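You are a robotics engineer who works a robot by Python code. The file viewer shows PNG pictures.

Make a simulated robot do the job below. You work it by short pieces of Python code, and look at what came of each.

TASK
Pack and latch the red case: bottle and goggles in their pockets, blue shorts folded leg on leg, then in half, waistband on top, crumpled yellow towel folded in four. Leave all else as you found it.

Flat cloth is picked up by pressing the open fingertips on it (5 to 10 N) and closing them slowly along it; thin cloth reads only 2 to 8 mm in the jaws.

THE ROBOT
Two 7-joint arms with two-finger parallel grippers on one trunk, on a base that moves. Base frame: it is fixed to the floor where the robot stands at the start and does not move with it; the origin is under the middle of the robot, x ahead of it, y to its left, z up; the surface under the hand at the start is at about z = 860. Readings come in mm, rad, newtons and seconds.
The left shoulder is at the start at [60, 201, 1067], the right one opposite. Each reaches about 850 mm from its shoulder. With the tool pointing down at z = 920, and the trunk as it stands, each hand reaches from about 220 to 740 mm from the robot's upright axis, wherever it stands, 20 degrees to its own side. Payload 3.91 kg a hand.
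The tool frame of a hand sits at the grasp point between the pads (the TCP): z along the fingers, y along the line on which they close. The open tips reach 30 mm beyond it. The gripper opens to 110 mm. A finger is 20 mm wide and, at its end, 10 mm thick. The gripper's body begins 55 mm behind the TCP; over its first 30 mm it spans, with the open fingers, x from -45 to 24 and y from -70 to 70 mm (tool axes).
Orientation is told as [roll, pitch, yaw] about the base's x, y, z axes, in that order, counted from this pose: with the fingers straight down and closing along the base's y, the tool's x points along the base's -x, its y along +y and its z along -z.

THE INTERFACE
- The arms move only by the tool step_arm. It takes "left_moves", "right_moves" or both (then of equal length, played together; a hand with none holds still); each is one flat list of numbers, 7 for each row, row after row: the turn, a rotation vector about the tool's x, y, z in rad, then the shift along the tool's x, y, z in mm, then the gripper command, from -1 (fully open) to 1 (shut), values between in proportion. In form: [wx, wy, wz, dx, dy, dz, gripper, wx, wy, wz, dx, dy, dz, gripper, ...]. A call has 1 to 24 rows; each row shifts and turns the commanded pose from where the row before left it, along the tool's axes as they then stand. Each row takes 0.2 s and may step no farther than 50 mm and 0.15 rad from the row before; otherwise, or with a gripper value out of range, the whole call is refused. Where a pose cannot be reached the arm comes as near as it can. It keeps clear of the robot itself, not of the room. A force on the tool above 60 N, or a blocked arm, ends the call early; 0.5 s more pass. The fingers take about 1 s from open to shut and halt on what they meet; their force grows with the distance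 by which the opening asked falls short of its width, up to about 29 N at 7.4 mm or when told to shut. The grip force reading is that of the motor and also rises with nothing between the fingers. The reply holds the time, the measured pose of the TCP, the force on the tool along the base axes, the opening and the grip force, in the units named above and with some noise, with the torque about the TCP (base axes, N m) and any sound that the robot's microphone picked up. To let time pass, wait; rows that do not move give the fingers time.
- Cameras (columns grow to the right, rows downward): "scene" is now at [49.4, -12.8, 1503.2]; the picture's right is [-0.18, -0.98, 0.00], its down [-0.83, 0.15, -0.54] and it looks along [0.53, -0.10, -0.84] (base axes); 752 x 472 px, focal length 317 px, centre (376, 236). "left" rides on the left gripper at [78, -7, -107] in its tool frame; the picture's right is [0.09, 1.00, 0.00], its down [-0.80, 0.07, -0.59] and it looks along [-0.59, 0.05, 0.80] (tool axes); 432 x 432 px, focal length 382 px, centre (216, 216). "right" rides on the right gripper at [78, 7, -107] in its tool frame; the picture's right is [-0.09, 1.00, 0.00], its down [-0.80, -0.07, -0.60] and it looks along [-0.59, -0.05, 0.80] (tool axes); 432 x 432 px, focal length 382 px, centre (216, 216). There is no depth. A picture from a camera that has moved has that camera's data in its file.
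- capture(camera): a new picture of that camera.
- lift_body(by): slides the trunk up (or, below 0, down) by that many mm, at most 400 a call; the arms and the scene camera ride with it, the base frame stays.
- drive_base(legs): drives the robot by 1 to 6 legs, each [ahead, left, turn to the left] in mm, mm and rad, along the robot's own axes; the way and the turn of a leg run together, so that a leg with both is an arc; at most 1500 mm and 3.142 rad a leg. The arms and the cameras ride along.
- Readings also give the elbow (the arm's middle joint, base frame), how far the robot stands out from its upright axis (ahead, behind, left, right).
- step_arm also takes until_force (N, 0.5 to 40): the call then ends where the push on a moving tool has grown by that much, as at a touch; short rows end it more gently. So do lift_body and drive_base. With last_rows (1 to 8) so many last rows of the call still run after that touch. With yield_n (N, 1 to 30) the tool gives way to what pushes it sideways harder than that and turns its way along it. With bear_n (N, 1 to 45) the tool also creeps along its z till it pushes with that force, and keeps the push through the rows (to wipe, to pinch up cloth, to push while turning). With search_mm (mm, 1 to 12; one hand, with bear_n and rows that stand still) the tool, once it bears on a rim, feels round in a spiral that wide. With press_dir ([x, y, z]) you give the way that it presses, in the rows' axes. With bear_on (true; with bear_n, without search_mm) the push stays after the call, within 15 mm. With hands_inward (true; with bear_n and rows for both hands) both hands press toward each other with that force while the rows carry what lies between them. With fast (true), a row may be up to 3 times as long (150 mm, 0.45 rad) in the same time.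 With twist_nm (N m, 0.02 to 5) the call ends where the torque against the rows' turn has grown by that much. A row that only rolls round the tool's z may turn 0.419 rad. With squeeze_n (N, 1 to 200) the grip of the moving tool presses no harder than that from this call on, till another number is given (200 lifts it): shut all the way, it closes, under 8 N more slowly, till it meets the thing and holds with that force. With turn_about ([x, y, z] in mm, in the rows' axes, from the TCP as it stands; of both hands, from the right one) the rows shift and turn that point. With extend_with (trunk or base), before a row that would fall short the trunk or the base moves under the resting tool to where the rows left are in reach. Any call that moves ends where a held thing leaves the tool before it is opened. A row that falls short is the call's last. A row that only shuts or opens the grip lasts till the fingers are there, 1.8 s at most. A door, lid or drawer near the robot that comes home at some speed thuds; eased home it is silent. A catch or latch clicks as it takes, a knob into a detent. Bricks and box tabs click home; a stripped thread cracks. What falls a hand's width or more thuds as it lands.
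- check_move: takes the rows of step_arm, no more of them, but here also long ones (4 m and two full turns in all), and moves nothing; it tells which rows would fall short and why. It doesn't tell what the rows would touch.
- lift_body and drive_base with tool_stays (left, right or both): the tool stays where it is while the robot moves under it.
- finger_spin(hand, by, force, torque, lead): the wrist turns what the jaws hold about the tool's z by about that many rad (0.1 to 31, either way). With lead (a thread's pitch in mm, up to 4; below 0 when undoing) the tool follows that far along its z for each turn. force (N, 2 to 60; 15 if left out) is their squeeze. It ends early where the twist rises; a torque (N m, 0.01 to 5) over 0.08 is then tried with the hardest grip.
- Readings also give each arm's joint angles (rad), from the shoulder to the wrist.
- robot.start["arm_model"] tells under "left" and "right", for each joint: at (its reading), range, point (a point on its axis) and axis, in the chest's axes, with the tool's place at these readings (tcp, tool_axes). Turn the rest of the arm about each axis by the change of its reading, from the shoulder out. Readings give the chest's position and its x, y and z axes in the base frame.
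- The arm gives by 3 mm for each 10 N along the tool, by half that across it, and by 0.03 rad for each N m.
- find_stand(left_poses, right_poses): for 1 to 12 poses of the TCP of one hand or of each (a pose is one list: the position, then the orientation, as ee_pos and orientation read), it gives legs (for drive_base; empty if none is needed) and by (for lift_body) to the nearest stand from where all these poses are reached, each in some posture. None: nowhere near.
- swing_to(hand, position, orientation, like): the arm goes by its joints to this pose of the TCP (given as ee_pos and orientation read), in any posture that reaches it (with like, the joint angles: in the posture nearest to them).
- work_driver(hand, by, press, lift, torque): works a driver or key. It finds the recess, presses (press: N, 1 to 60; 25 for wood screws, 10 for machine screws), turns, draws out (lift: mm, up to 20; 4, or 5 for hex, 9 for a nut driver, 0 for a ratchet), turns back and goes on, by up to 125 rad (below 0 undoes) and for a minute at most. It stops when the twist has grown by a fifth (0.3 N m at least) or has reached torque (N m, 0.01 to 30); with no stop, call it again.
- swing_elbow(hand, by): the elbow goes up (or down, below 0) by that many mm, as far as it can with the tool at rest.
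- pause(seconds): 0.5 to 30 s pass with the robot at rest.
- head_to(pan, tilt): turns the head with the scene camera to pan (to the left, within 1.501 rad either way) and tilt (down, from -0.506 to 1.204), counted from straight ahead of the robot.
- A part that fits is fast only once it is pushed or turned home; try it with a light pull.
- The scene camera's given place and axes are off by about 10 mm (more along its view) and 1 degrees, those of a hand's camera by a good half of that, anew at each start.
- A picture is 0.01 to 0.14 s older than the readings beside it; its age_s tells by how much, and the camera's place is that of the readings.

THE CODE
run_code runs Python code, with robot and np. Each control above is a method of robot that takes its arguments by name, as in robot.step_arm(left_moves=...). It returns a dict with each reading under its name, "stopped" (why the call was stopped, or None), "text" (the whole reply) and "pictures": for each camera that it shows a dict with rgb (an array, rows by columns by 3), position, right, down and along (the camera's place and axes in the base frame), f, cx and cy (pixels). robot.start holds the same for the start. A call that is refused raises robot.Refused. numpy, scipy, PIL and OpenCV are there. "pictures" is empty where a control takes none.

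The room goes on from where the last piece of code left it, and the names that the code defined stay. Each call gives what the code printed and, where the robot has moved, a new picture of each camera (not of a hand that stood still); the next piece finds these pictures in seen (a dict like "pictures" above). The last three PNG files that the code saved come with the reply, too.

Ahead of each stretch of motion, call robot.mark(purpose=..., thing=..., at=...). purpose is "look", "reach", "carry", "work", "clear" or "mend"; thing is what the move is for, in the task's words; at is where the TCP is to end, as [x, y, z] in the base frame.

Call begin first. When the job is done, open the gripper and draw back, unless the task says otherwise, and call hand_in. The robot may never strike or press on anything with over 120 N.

Request:
begin()

```text
The code runs in /workdir/runs/start0.
clock: 0.0
left_ee_pos: [422.8, 364.2, 1018.3]
left_orientation: [0.0, 0.002, 0.0]
left_wrist_force: [0.0, 0.0, 0.0]
left_moment: [0.0, 0.0, 0.0]
left_grip_width: 110.0
left_grasp_force: 0.1
left_joint angles: [0.18, 0.262, -0.103, 1.714, -0.349, 1.093, -0.129]
left_elbow: [146.0, 328.0, 1368.0]
right_ee_pos: [445.5, -3.0, 1114.0]
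right_orientation: [-0.002, 0.0, 0.004]
right_wrist_force: [0.0, 0.0, 0.0]
right_moment: [0.0, 0.0, 0.0]
right_grip_width: 110.0
right_grasp_force: 0.0
right_joint angles: [-0.316, 0.602, 0.473, 1.389, -0.52, 1.477, 0.866]
right_elbow: [242.0, -241.0, 1349.0]
trunk travel left (down, up): [-511.0, 79.0]
robot x, y, heading: [0.3, 0.6, 0.0]
stands out: [500.0, 290.0, 430.0, 320.0]
chest position: [1.9, 0.8, 1066.6]
chest axes: [[1.0, 0.0, -0.0018], [0.0, 1.0, -0.0007], [0.0018, 0.0007, 1.0]]
head pan, tilt: [-0.18, 0.998]
at 0 s; pictures: scene, right, left
```

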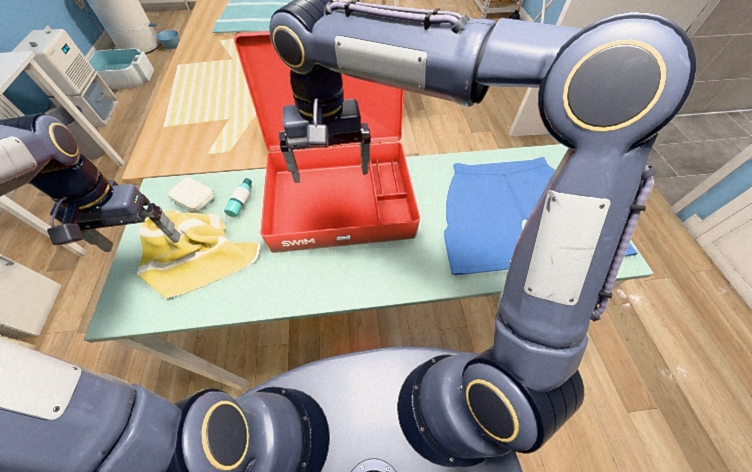

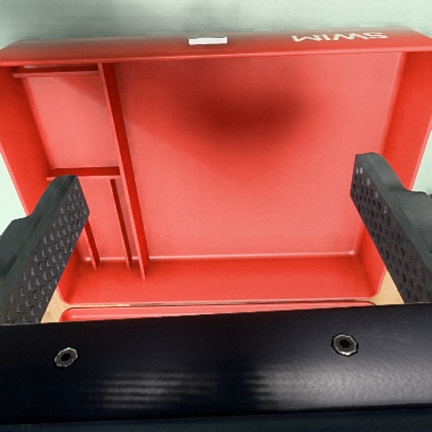

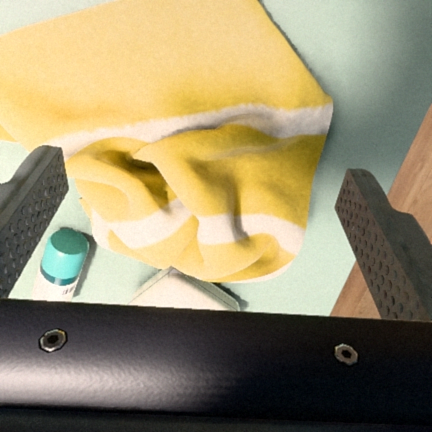

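```python
from PIL import Image
import numpy as np
print(robot.start.keys())
for k,p in robot.start['pictures'].items():
    print(k,{a:(b if a!='rgb' else b.shape) for a,b in p.items()})
print(robot.start['arm_model'])
def save(p,name,crop=None,s=2):
    im=Image.fromarray(np.asarray(p['rgb']).astype(np.uint8))
    if crop: im=im.crop(crop)
    im=im.resize((int(im.width*s),int(im.height*s)),Image.LANCZOS)
    im.save(name)
P=robot.start['pictures']
save(P['scene'],'a.png',(70,120,430,350),4)
save(P['scene'],'b.png',(400,120,700,330),4)
print([m for m in dir(robot) if not m.startswith('_')])
```

```text
dict_keys(['stopped', 'text', 'clock', 'left_ee_pos', 'left_orientation', 'left_wrist_force', 'left_moment', 'left_grip_width', 'left_grasp_force', 'left_joint angles', 'left_elbow', 'right_ee_pos', 'right_orientation', 'right_wrist_force', 'right_moment', 'right_grip_width', 'right_grasp_force', 'right_joint angles', 'right_elbow', 'trunk travel left (down, up)', 'robot x, y, heading', 'stands out', 'chest position', 'chest axes', 'head pan, tilt', 'pictures', 'arm_model'])
scene {'position': array([  49.4,  -12.8, 1503.2]), 'right': array([-0.1781, -0.984 ,  0.001 ]), 'down': array([-0.8284,  0.1493, -0.5399]), 'along': array([ 0.5311, -0.097 , -0.8417]), 'f': 316.7, 'cx': 376.0, 'cy': 236.0, 'age_s': 0.041, 'rgb': (472, 752, 3)}
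right {'position': array([ 368. ,    2.9, 1221.2]), 'right': array([ 0.085 ,  0.9964, -0.0014]), 'down': array([ 0.8012, -0.0675,  0.5946]), 'along': array([ 0.5925, -0.0517, -0.804 ]), 'f': 382.1, 'cx': 216.0, 'cy': 216.0, 'age_s': 0.044, 'rgb': (432, 432, 3)}
left {'position': array([ 345.9,  358.2, 1125.8]), 'right': array([-0.0868,  0.9963, -0.0012]), 'down': array([0.8022, 0.0706, 0.5929]), 'along': array([ 0.5907,  0.0505, -0.8054]), 'f': 382.1, 'cx': 216.0, 'cy': 216.0, 'age_s': 0.049, 'rgb': (432, 432, 3)}
{'left': {'at': [0.18047, 0.26197, -0.10315, 1.71479, -0.34994, 1.09205, -0.12846], 'range': [[-2.25147, 2.25147], [-1.46608, 2.05949], [-2.56563, 2.56563], [0.03491, 2.6529], [-2.86234, 2.86234], [-2.00713, 2.00713], [-3.00197, 3.00197]], 'point': [[58.3, 145.6, -150.7], [58.1, 200.6, 0.5], [83.7, 238.6, 90.9], [143.6, 327.1, 302.0], [231.6, 338.5, 256.2], [418.6, 362.6, 159.0], [418.8, 362.6, 89.0]], 'axis': [[-0.0017, 0.3422, 0.9396], [-0.1789, 0.9244, -0.337], [-0.2531, -0.3742, -0.8922], [-0.2759, 0.9118, -0.3042], [-0.8814, -0.1137, 0.4586], [-0.1277, 0.9918, 0.0005], [-0.0023, -0.0008, 1.0]], 'slides': [False, False, False, False, False, False, False], 'tcp': [419.1, 362.7, -46.1], 'tool_axes': [[-1.0, 0.0004, -0.0023], [0.0004, 1.0, 0.0008], [0.0023, 0.0008, -1.0]]}, 'right': {'at': [-0.31608, 0.60301, 0.47351, 1.38858, -0.52011, 1.47707, 0.86499], 'range': [[-2.25147, 2.25147], [-1.46608, 2.05949], [-2.56563, 2.56563], [0.03491, 2.6529], [-2.86234, 2.86234], [-2.00713, 2.00713], [-3.00197, 3.00197]], 'point': [[58.3, -146.9, -151.0], [58.1, -202.2, 0.2], [112.6, -214.1, 84.9], [239.7, -241.9, 282.4], [304.0, -166.0, 273.4], [440.5, -4.8, 254.2], [440.9, -4.7, 184.2]], 'axis': [[0.0017, 0.3436, -0.9391], [-0.3114, 0.8926, 0.326], [0.5375, -0.1175, 0.8351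], [-0.6346, 0.5958, 0.4923], [0.6436, 0.76, -0.0904], [-0.7633, 0.646, -0.003], [0.0045, 0.0006, -1.0]], 'slides': [False, False, False, False, False, False, False], 'tcp': [441.5, -4.6, 49.2], 'tool_axes': [[-1.0, -0.0035, -0.0045], [-0.0035, 1.0, 0.0005], [0.0045, 0.0006, -1.0]]}}
['Refused', 'start']
at 0 s; pictures: a.png, b.png
```

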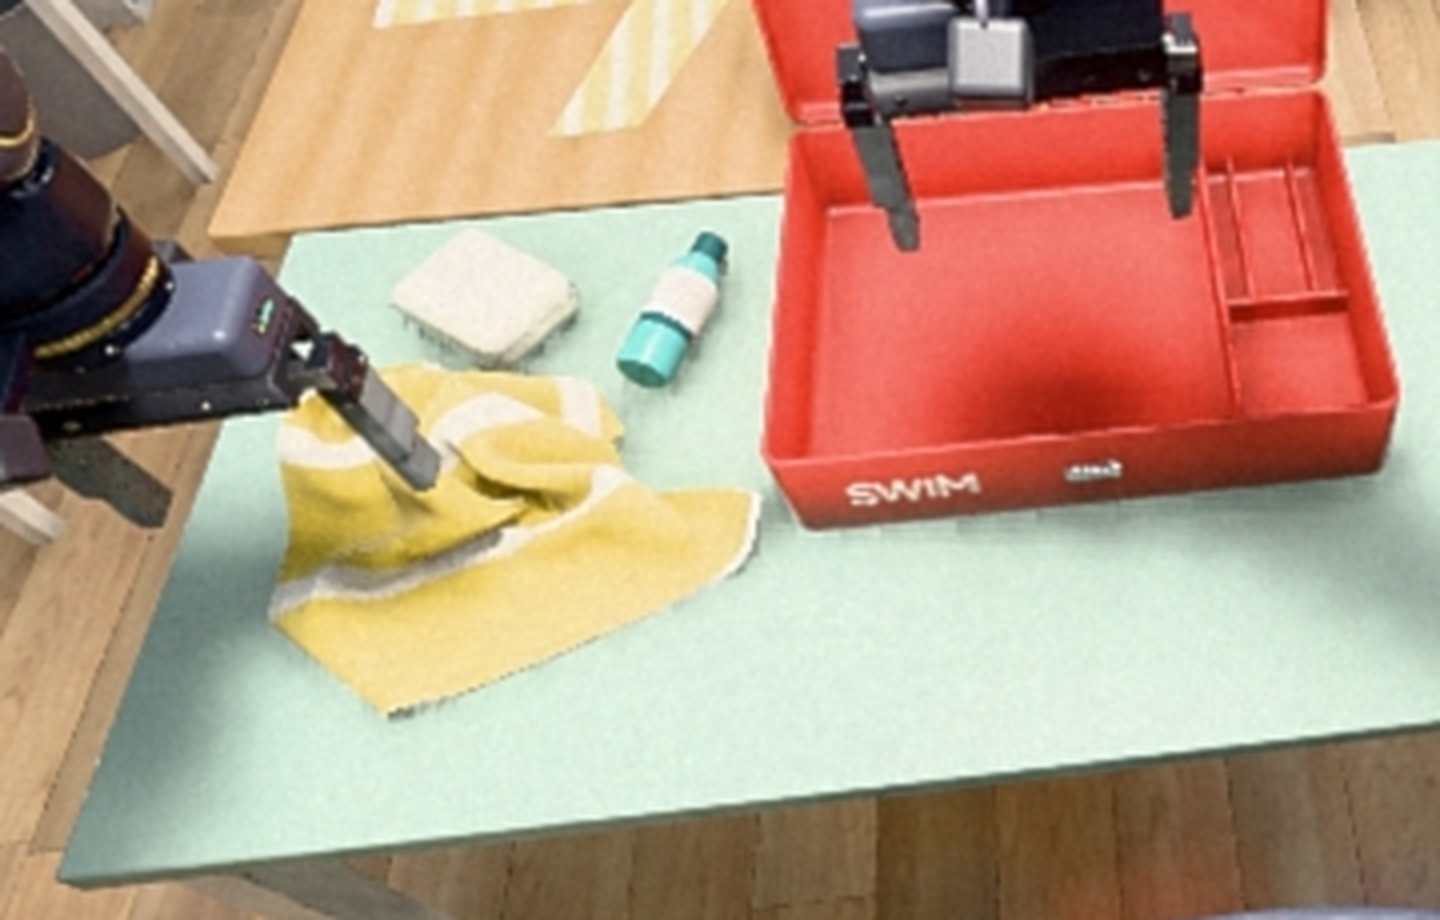

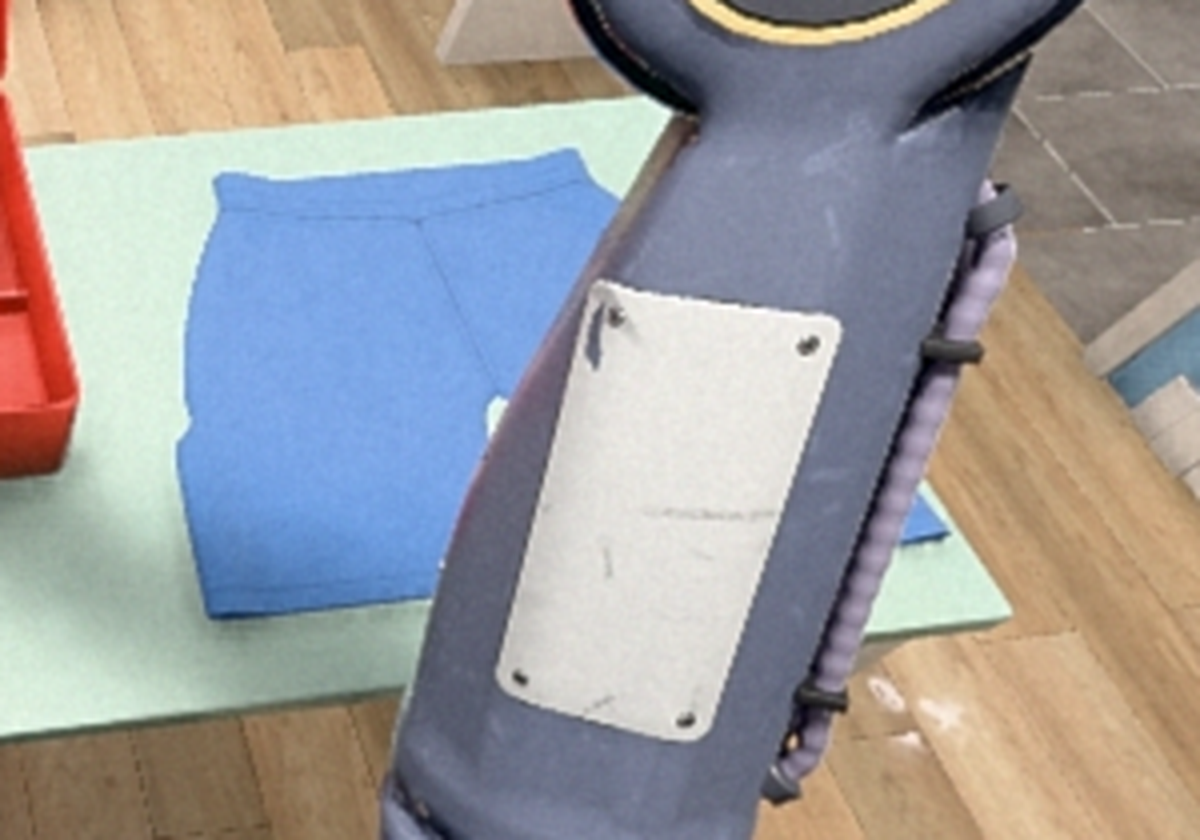

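```python
import cv2
from scipy.spatial.transform import Rotation as Rot
from PIL import ImageDraw
def ray(p,u,v):
    d=np.array(p['along'])+np.array(p['right'])*(u-p['cx'])/p['f']+np.array(p['down'])*(v-p['cy'])/p['f']
    return np.array(p['position'],float),d/np.linalg.norm(d)
def onz(p,u,v,z=860):
    o,d=ray(p,u,v); return o+d*(z-o[2])/d[2]
def proj(p,X):
    X=np.asarray(X,float)-np.array(p['position'])
    a=X@np.array(p['along'])
    return np.stack([p['cx']+p['f']*(X@np.array(p['right']))/a,p['cy']+p['f']*(X@np.array(p['down']))/a],-1)
def tri(obs):
    A=np.zeros((3,3));b=np.zeros(3)
    for p,u,v in obs:
        o,d=ray(p,u,v);M=np.eye(3)-np.outer(d,d);A+=M;b+=M@o
    X=np.linalg.solve(A,b)
    return X,[np.round(proj(p,X)-[u,v],1) for p,u,v in obs]
def top(p,name,xr=(200,800),yr=(-750,600),z=860,s=1.0,grid=50,ret=False):
    W=int((yr[1]-yr[0])*s);H=int((xr[1]-xr[0])*s)
    ys=yr[1]-(np.arange(W)+.5)/s; xs=xr[1]-(np.arange(H)+.5)/s
    X=np.stack([np.repeat(xs[:,None],W,1),np.repeat(ys[None,:],H,0),np.full((H,W),z)],-1)
    uv=proj(p,X).astype(np.float32)-0.5
    bad=((X-np.array(p['position']))@np.array(p['along']))<=1
    uv[bad]=-100
    im=cv2.remap(np.asarray(p['rgb']).astype(np.uint8),uv[...,0],uv[...,1],cv2.INTER_CUBIC)
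    if ret: return im
    I=Image.fromarray(im);D=ImageDraw.Draw(I,'RGBA')
    if grid:
        for x in range(int(np.ceil(xr[0]/grid)*grid),xr[1]+1,grid):
            v=(xr[1]-x)*s;D.line([(0,v),(W,v)],fill=(0,0,0,60));D.text((2,v+1),str(x),fill=(0,0,0,255))
        for y in range(int(np.ceil(yr[0]/grid)*grid),yr[1]+1,grid):
            u=(yr[1]-y)*s;D.line([(u,0),(u,H)],fill=(0,0,0,60));D.text((u+2,2),str(y),fill=(0,0,0,255))
    I.save(name)
top(P['scene'],'a.png',xr=(150,850),yr=(-850,650),s=1.1)
save(P['left'],'b.png',None,2.5)
save(P['right'],'c.png',None,2.5)
```

```text
at 0 s; pictures: a.png, b.png, c.png
```

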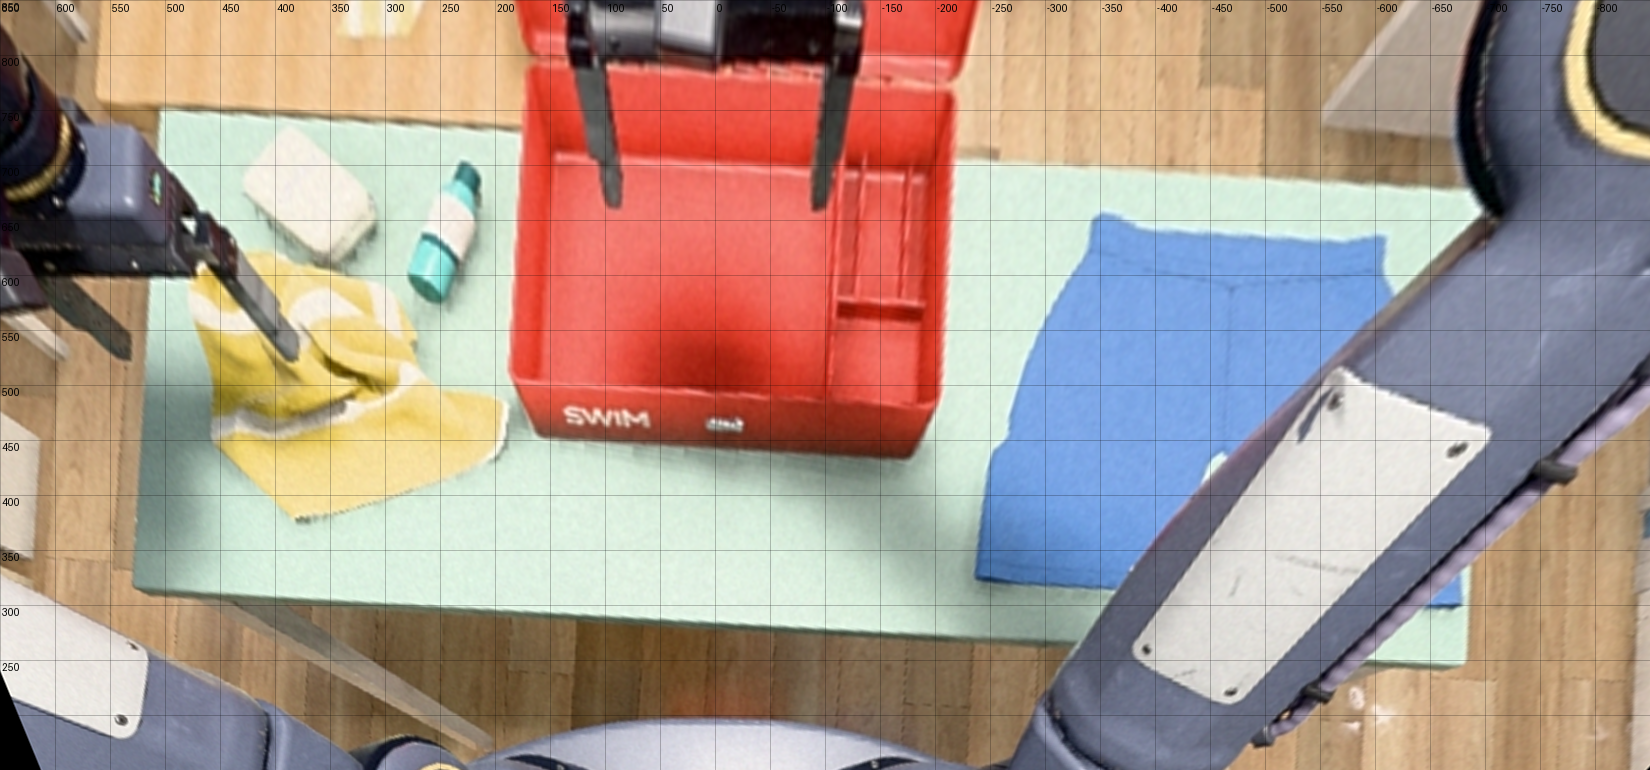

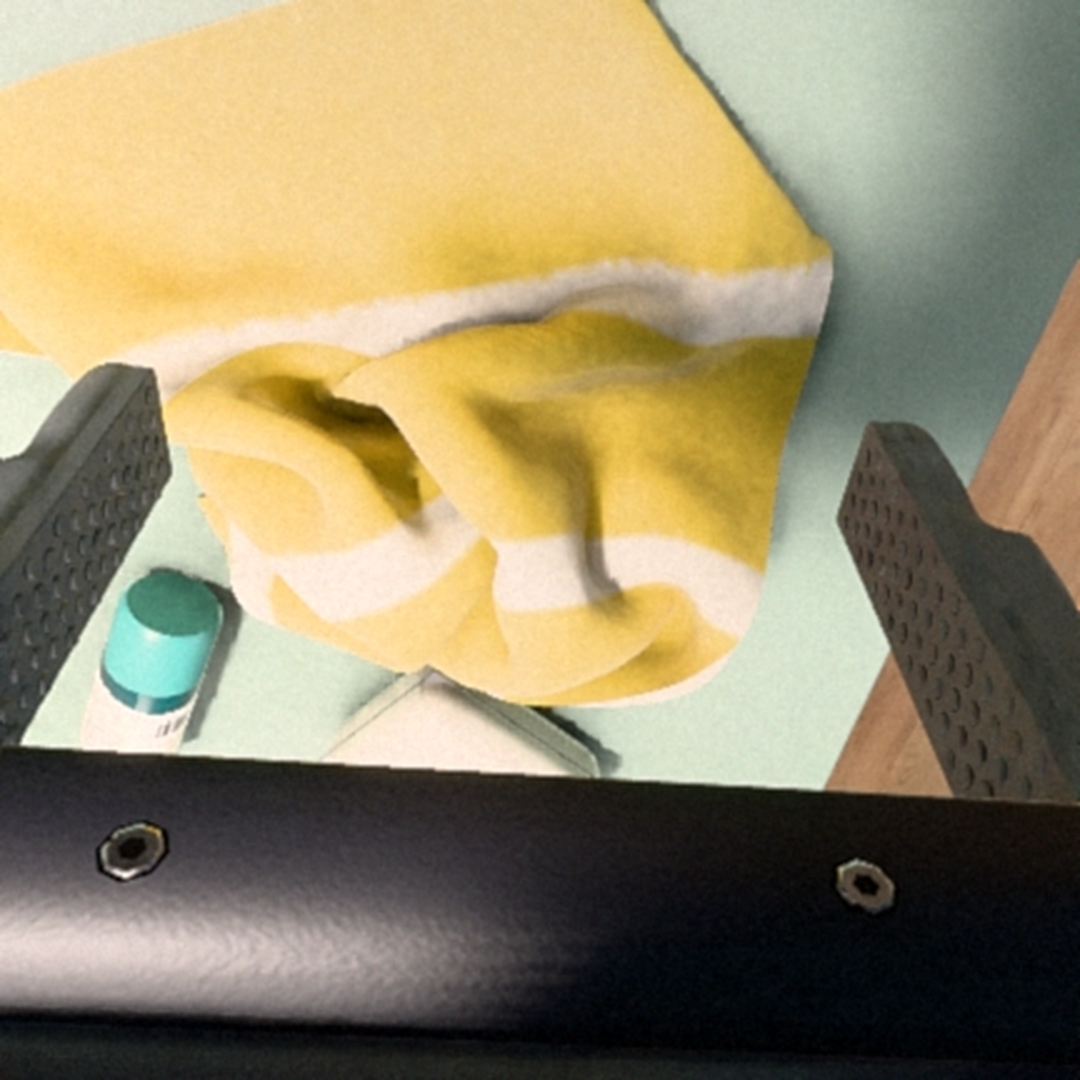

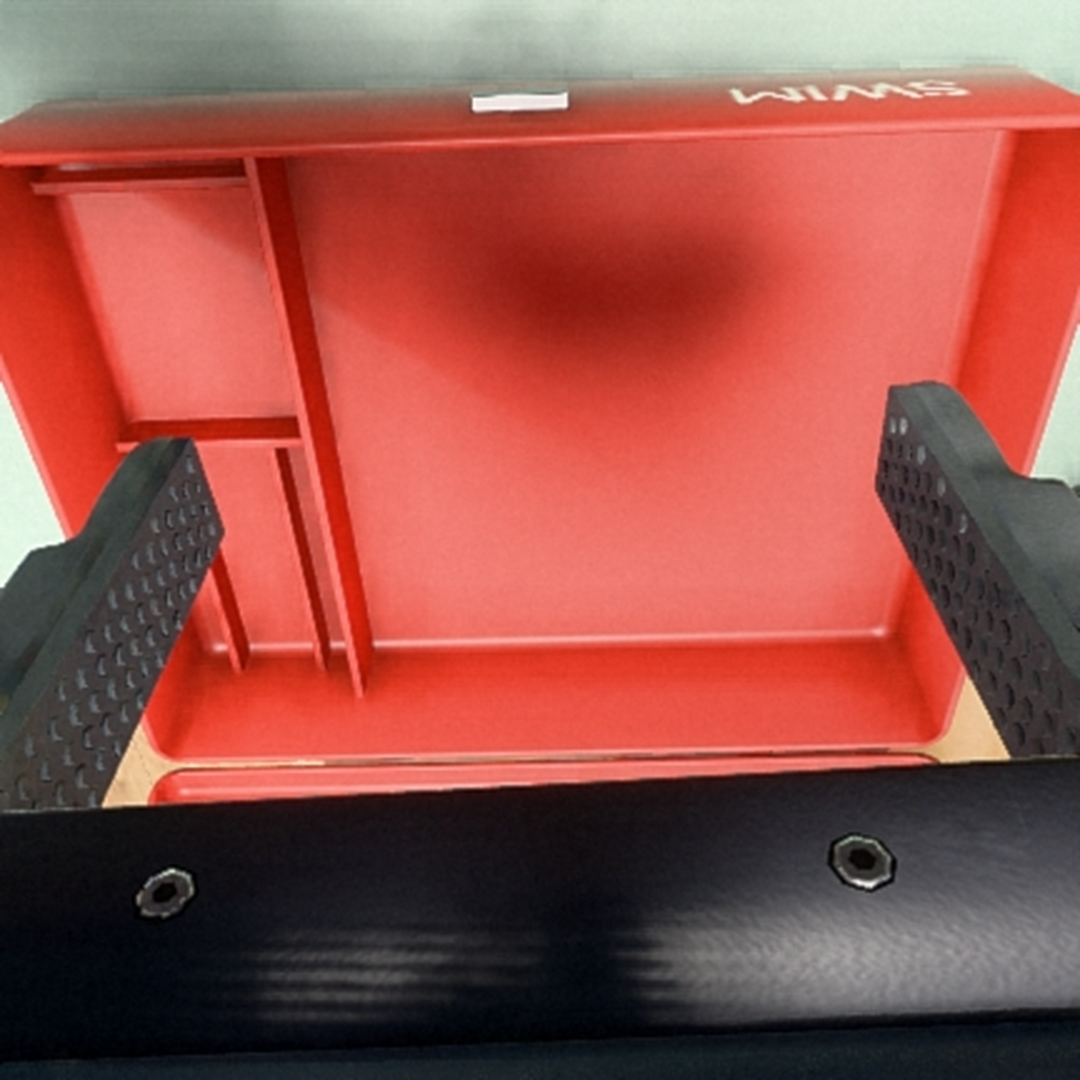

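```python
def cap(cam,n=6):
    ims=[];p=None
    for i in range(n):
        r=robot.capture(camera=cam);p=r['pictures'][cam];ims.append(np.asarray(p['rgb']).astype(float))
    p=dict(p);p['rgb']=np.mean(ims,0).round().astype(np.uint8);return p
S0=cap('scene',8);L0=cap('left',4);R0=cap('right',4)
def zoom(p,name,crop,s=6,step=10):
    im=Image.fromarray(np.asarray(p['rgb']).astype(np.uint8)).crop(crop)
    im=im.resize((int(im.width*s),int(im.height*s)),Image.BICUBIC)
    D=ImageDraw.Draw(im,'RGBA')
    for u in range(int(np.ceil(crop[0]/step)*step),crop[2],step):
        D.line([((u-crop[0])*s,0),((u-crop[0])*s,8)],fill=(0,0,0,255));D.text(((u-crop[0])*s+2,8),str(u),fill=(0,0,0,255))
    for v in range(int(np.ceil(crop[1]/step)*step),crop[3],step):
        D.line([(0,(v-crop[1])*s),(8,(v-crop[1])*s)],fill=(0,0,0,255));D.text((9,(v-crop[1])*s-4),str(v),fill=(0,0,0,255))
    im.save(name)
zoom(S0,'a.png',(150,160,280,240),10)
zoom(S0,'b.png',(220,0,440,270),5)
zoom(S0,'c.png',(120,190,280,310),9)
```

```text
at 0 s; pictures: a.png, b.png, c.png
```

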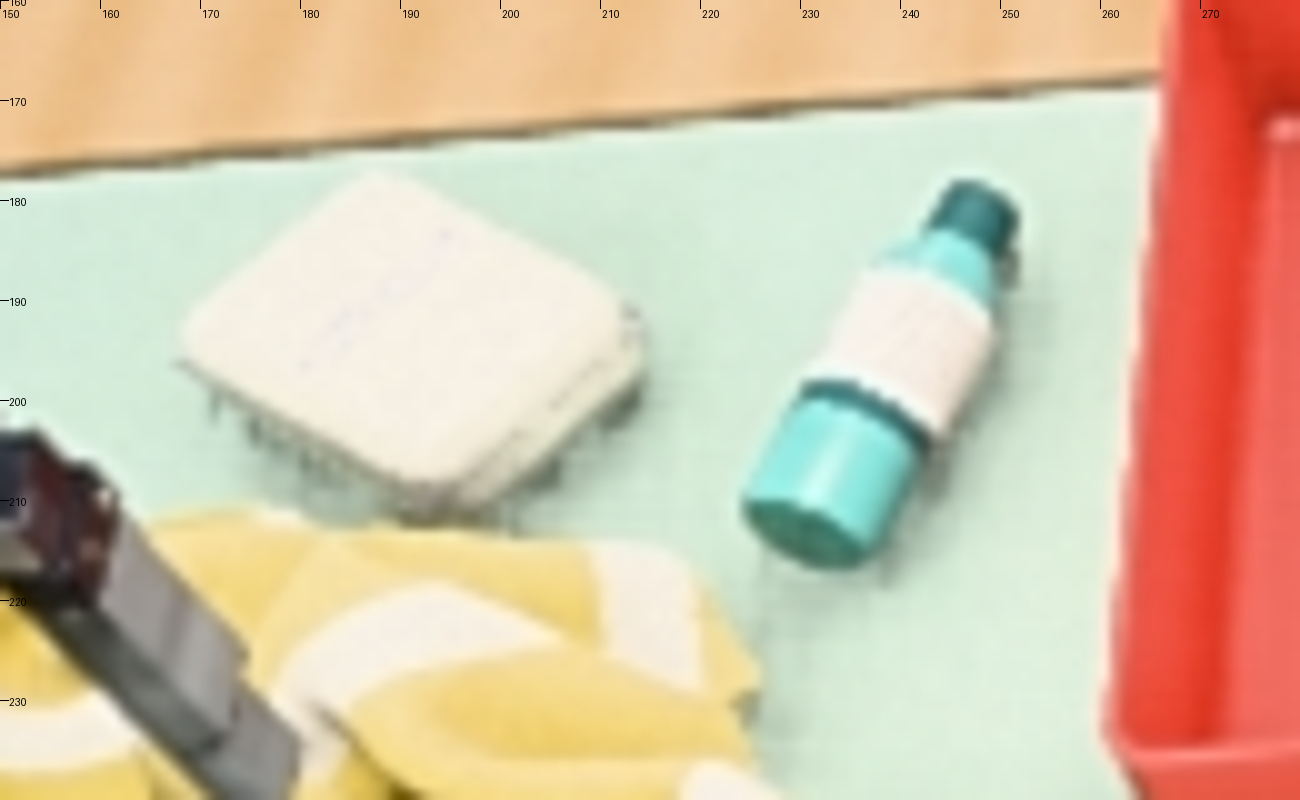

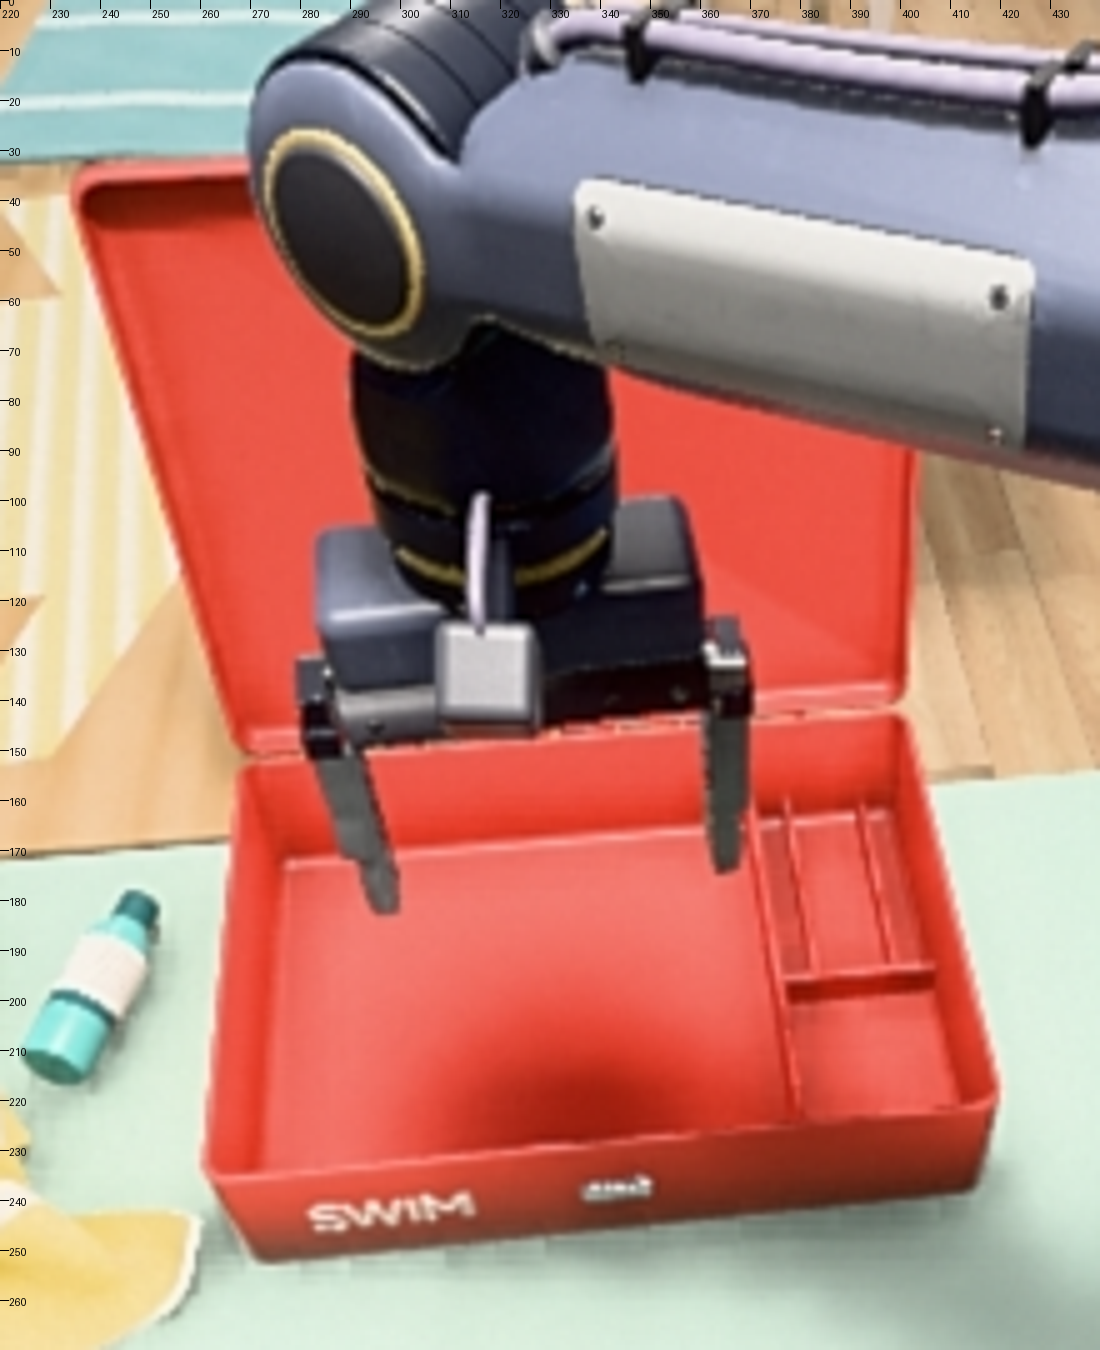

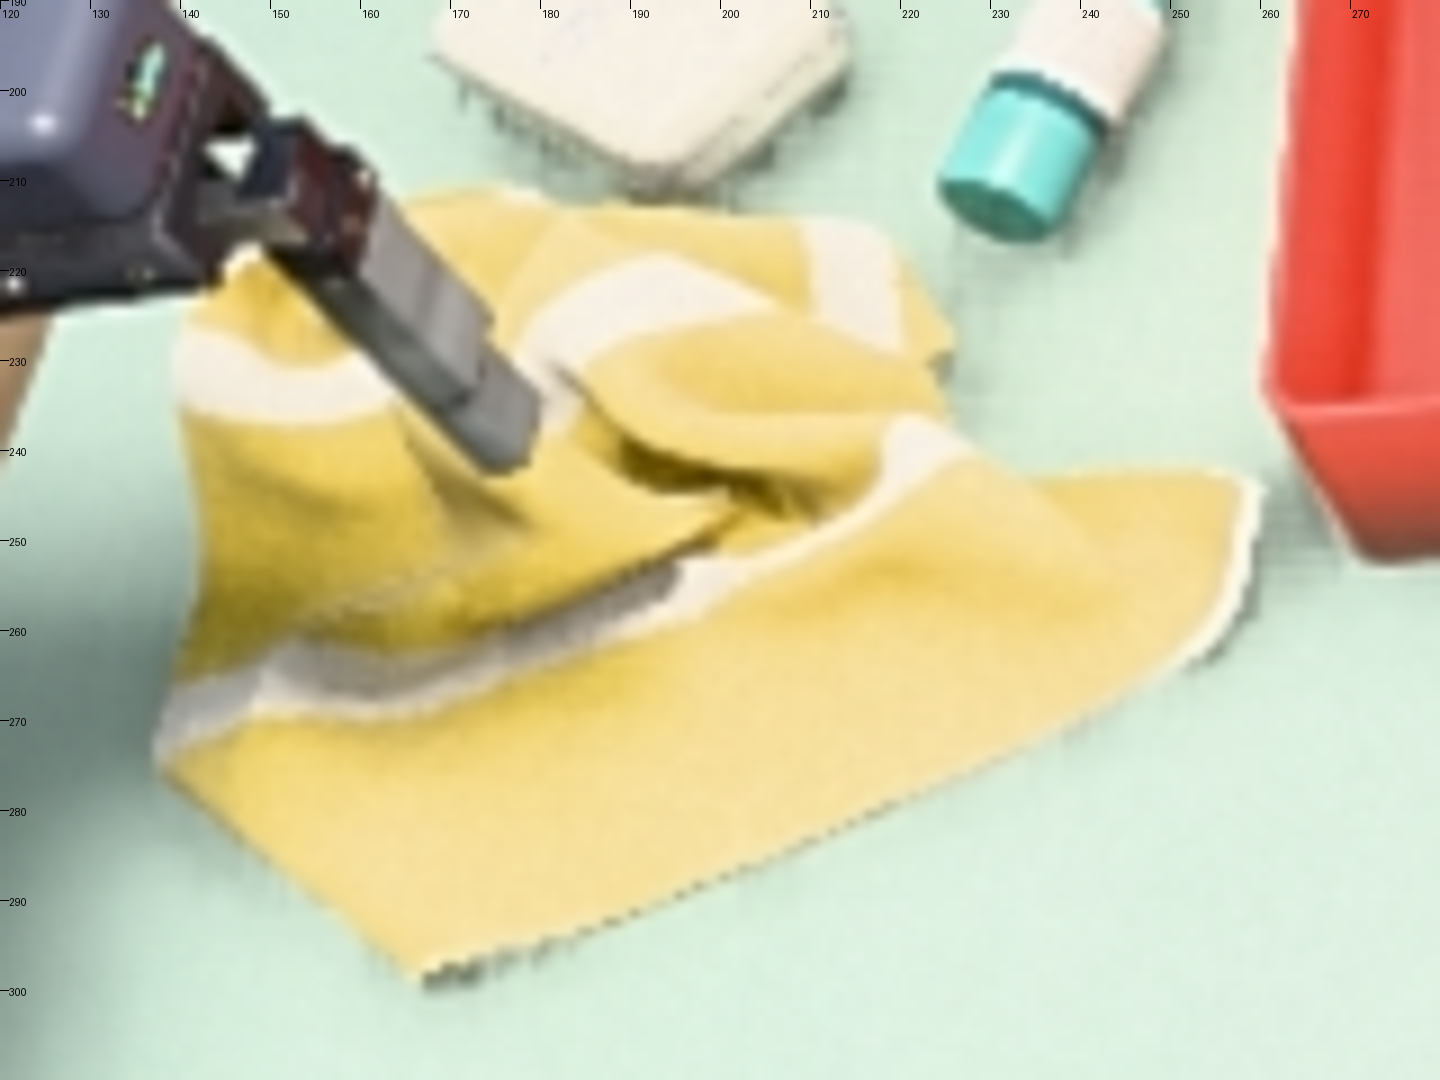

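```python
RD=np.diag([-1.,1.,-1.])
def o2R(o): return Rot.from_euler('xyz',o).as_matrix()@RD
def R2o(R): return Rot.from_matrix(R@RD).as_euler('xyz')
st=robot.start
for h,p in (('left',L0),('right',R0)):
    R=o2R(st[h+'_orientation']);t=np.array(st[h+'_ee_pos'])
    print(h,'cam in tool',R.T@(p['position']-t))
    for sy in (-55,55):
        for sx in (10,-10):
            print(sy,sx,proj(p,t+R@np.array([sx,sy,30.])).round(1))
zoom(R0,'a.png',(0,40,170,300),5)
zoom(S0,'b.png',(355,135,430,245),11)
zoom(R0,'c.png',(300,10,432,320),4)
```

```text
left cam in tool [  77.11484606   -6.         -107.3459851 ]
-55 10 [ 75.2 134.9]
-55 -10 [ 81.5 179.3]
55 10 [353.4 157.2]
55 -10 [339.6 198.5]
right cam in tool [  77.47578006    5.9955397  -107.2122055 ]
-55 10 [ 79.5 158.4]
-55 -10 [ 93.4 199.5]
55 10 [357.6 135.7]
55 -10 [351.3 180. ]
at 0 s; pictures: a.png, b.png, c.png
```

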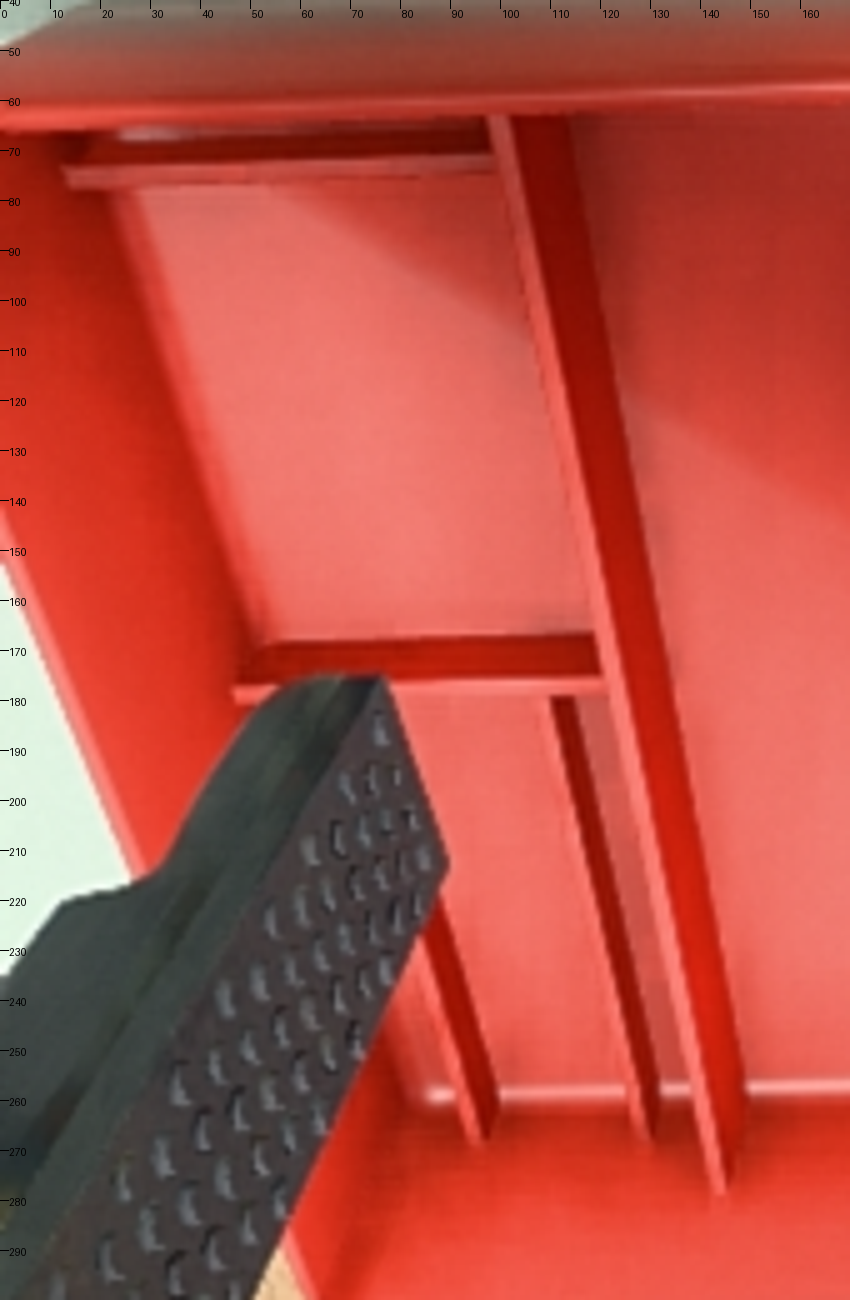

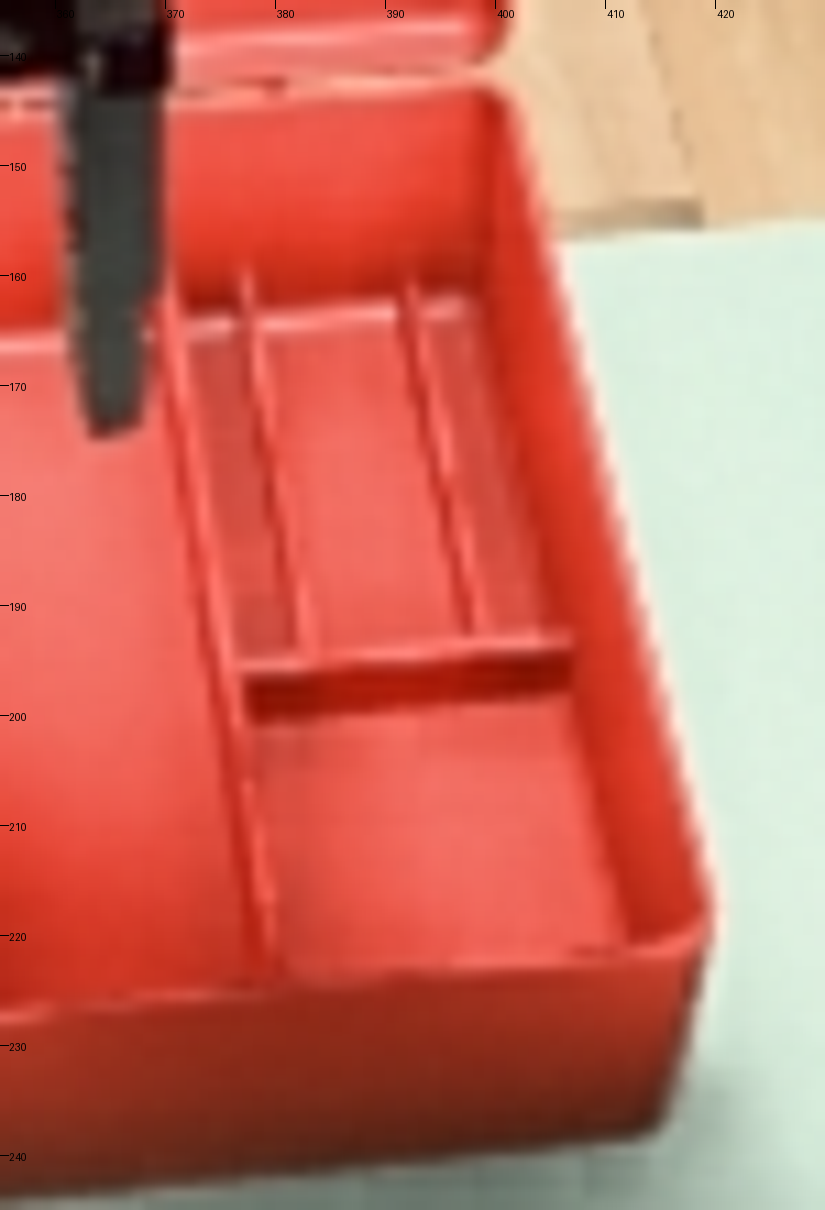

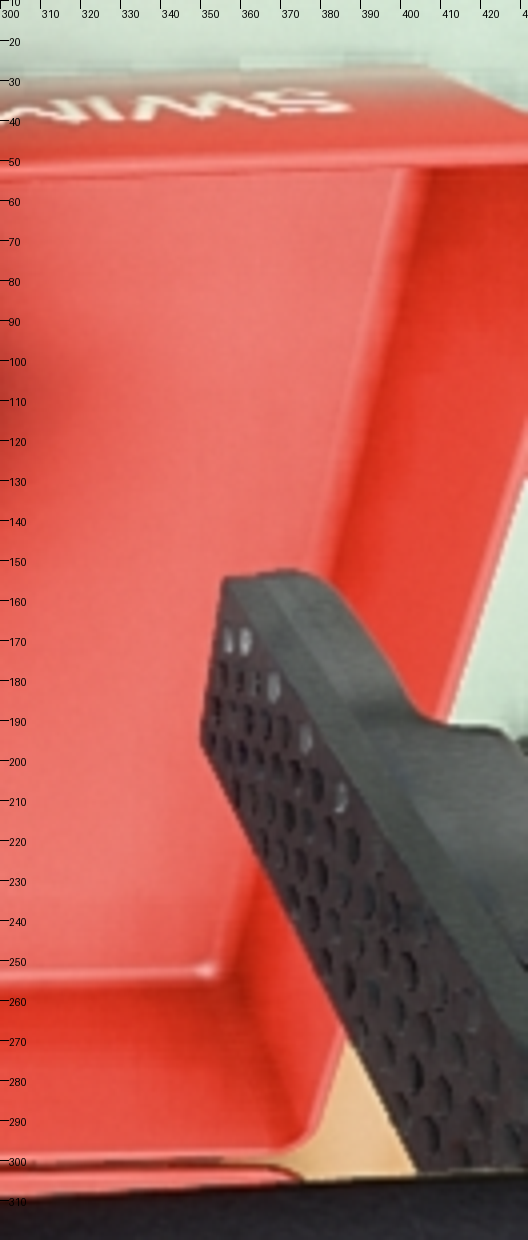

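```python
pairs={
 'railL far top':((377.3,159.5),(129,268)),
 'railR far top':((392.3,160.5),(96,269)),
 'cross top R':((406.8,193.2),(47,178.5)),
 'cross top L':((376.5,195.7),(121,177)),
 'cross bot R':((406.5,198.3),(53,168.3)),
 'floor far L':((277,172.5),(351.5,252.5)),
 'floor far R':((397,162.8),(86,259)),
 'rim far L':((268.5,153.5),(376,296)),
 'catch':((343.5,237.5),(208,40)),
 'bottom front L':((272,252),(408,27)),
}
for k,(a,b) in pairs.items():
    X,e=tri([(S0,*a),(R0,*b)]);print(k,X.round(1),e, onz(S0,*a,863).round(0),onz(R0,*b,863).round(0))
zoom(L0,'a.png',(0,130,300,320),5)
```

```text
railL far top [ 690.6 -133.2  879.1] [array([ 0. , -0.1]), array([ 0. , -0.1])] [ 707. -136.  863.] [ 706. -140.  863.]
railR far top [ 691.2 -176.3  872. ] [array([ 0.1, -1.3]), array([ 0.5, -2.7])] [ 695. -177.  863.] [ 704. -183.  863.]
cross top R [ 551.  -183.8  888.5] [array([ 0.2, -0.4]), array([ 0.6, -0.8])] [ 571. -190.  863.] [ 566. -199.  863.]
cross top L [ 552.2 -106.6  894. ] [array([ 0.3, -0.5]), array([ 1. , -1.1])] [ 576. -110.  863.] [ 571. -118.  863.]
cross bot R [ 550.7 -184.6  868.3] [array([ 0.2, -0.3]), array([ 0.5, -0.7])] [ 554. -185.  863.] [ 554. -188.  863.]
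floor far L [699.3 142.9 868.3] [array([0.2, 0.3]), array([0.4, 0.8])] [706. 145. 863.] [703. 144. 863.]
floor far R [ 680.4 -187.5  868. ] [array([ 0. , -0.3]), array([ 0.2, -0.6])] [ 684. -189.  863.] [ 686. -191.  863.]
rim far L [687.3 143.8 948.7] [array([0. , 0.1]), array([-0. ,  0.3])] [786. 168. 863.] [787. 188. 863.]
catch [431.8  -9.3 911.2] [array([-0.1,  0. ]), array([-0.3,  0.1])] [463.  -9. 863.] [442. -11. 863.]
bottom front L [443.1 154.6 877.6] [array([0.4, 0.1]), array([0.9, 0.5])] [453. 159. 863.] [446. 160. 863.]
at 0 s; pictures: a.png
```

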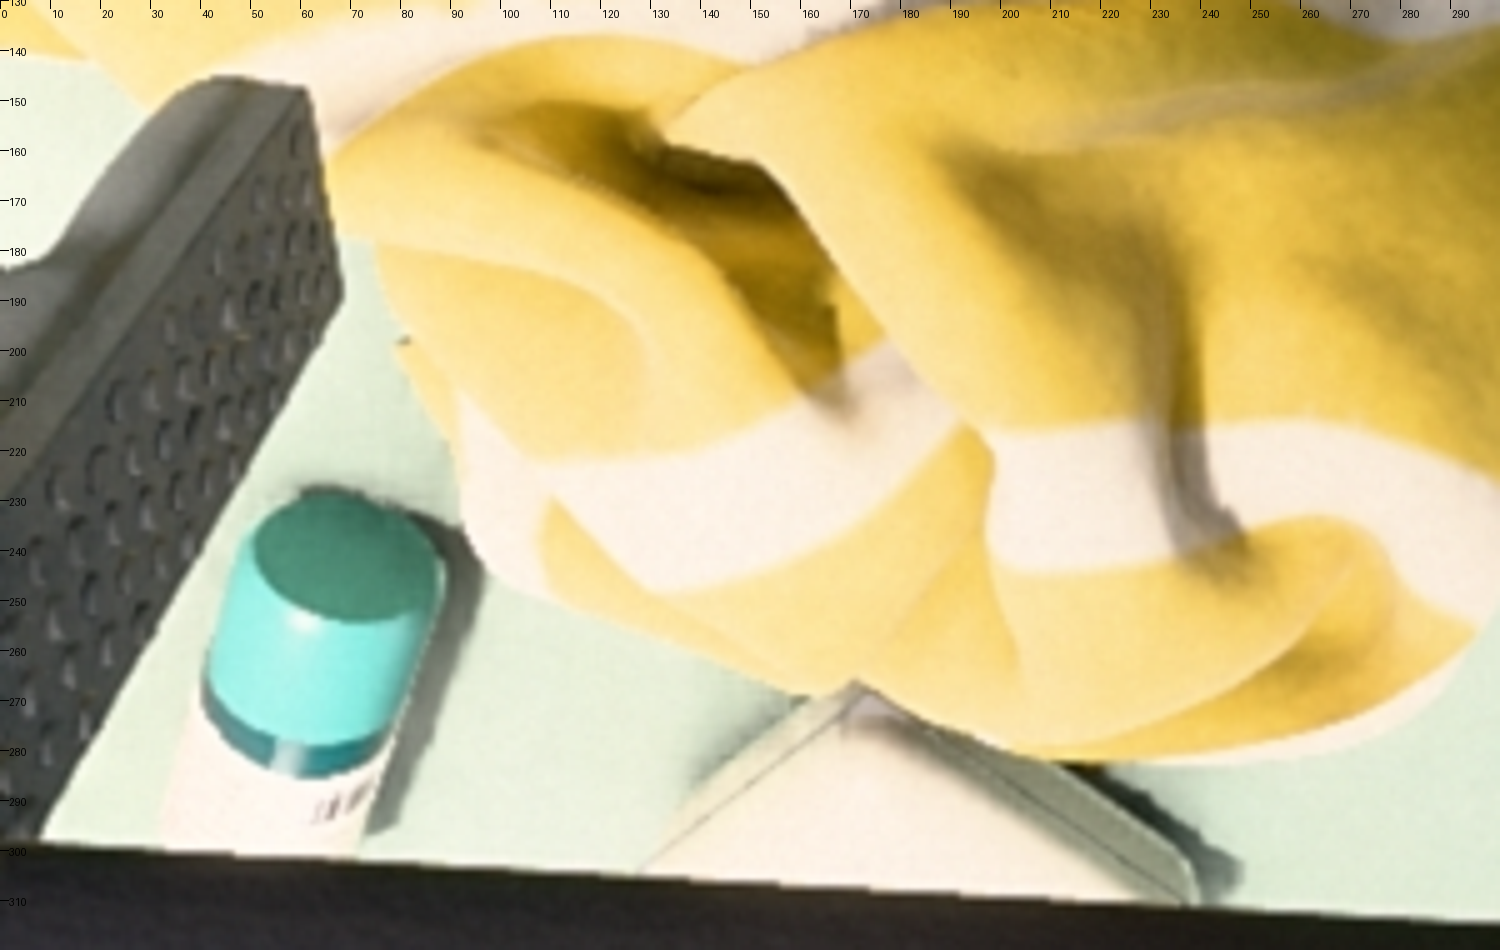

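```python
X,e=tri([(S0,230.3,213.3),(L0,69.5,241.5)]);print('bottle base',X,e)
for z in (878,882,886):
    print(z,'base',onz(S0,230.3,213.3,z).round(1),onz(L0,69.5,241.5,z).round(1),'cap',onz(S0,248.3,181,z).round(1))
print('dia',np.linalg.norm(onz(L0,50,236,882)-onz(L0,89,247,882)))
X,e=tri([(S0,194,209),(L0,171,274)]);print('gog near corner top',X,e)
for z in (885,895):
    print(z,[onz(S0,u,v,z).round(0) for u,v in [(166,194),(188,175.5),(214,190),(194,209.5)]])
top(S0,'a.png',xr=(540,740),yr=(180,460),z=890,s=4,grid=20)
top(R0,'b.png',xr=(420,720),yr=(-220,-60),z=892,s=4,grid=20)
top(R0,'c.png',xr=(400,720),yr=(-220,200),z=947,s=3,grid=20)
```

```text
bottle base [565.9679641  253.22389386 881.50510079] [array([0.3, 1.1]), array([-0.2,  3.4])]
878 base [572.6 255.7 878. ] [565.3 252.4 878. ] cap [673.3 216.  878. ]
882 base [569.3 253.9 882. ] [561.7 254.1 882. ] cap [669.3 214.5 882. ]
886 base [565.9 252.2 886. ] [558.2 255.8 886. ] cap [665.3 213.1 886. ]
dia 32.11862564160216
gog near corner top [592.46717953 339.53388953 885.27850251] [array([0.4, 1. ]), array([0.2, 2.8])]
885 [array([658., 417., 885.]), array([714., 371., 885.]), array([650., 299., 885.]), array([594., 341., 885.])]
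895 [array([648., 410., 895.]), array([704., 365., 895.]), array([641., 293., 895.]), array([586., 335., 895.])]
at 0 s; pictures: a.png, b.png, c.png
```

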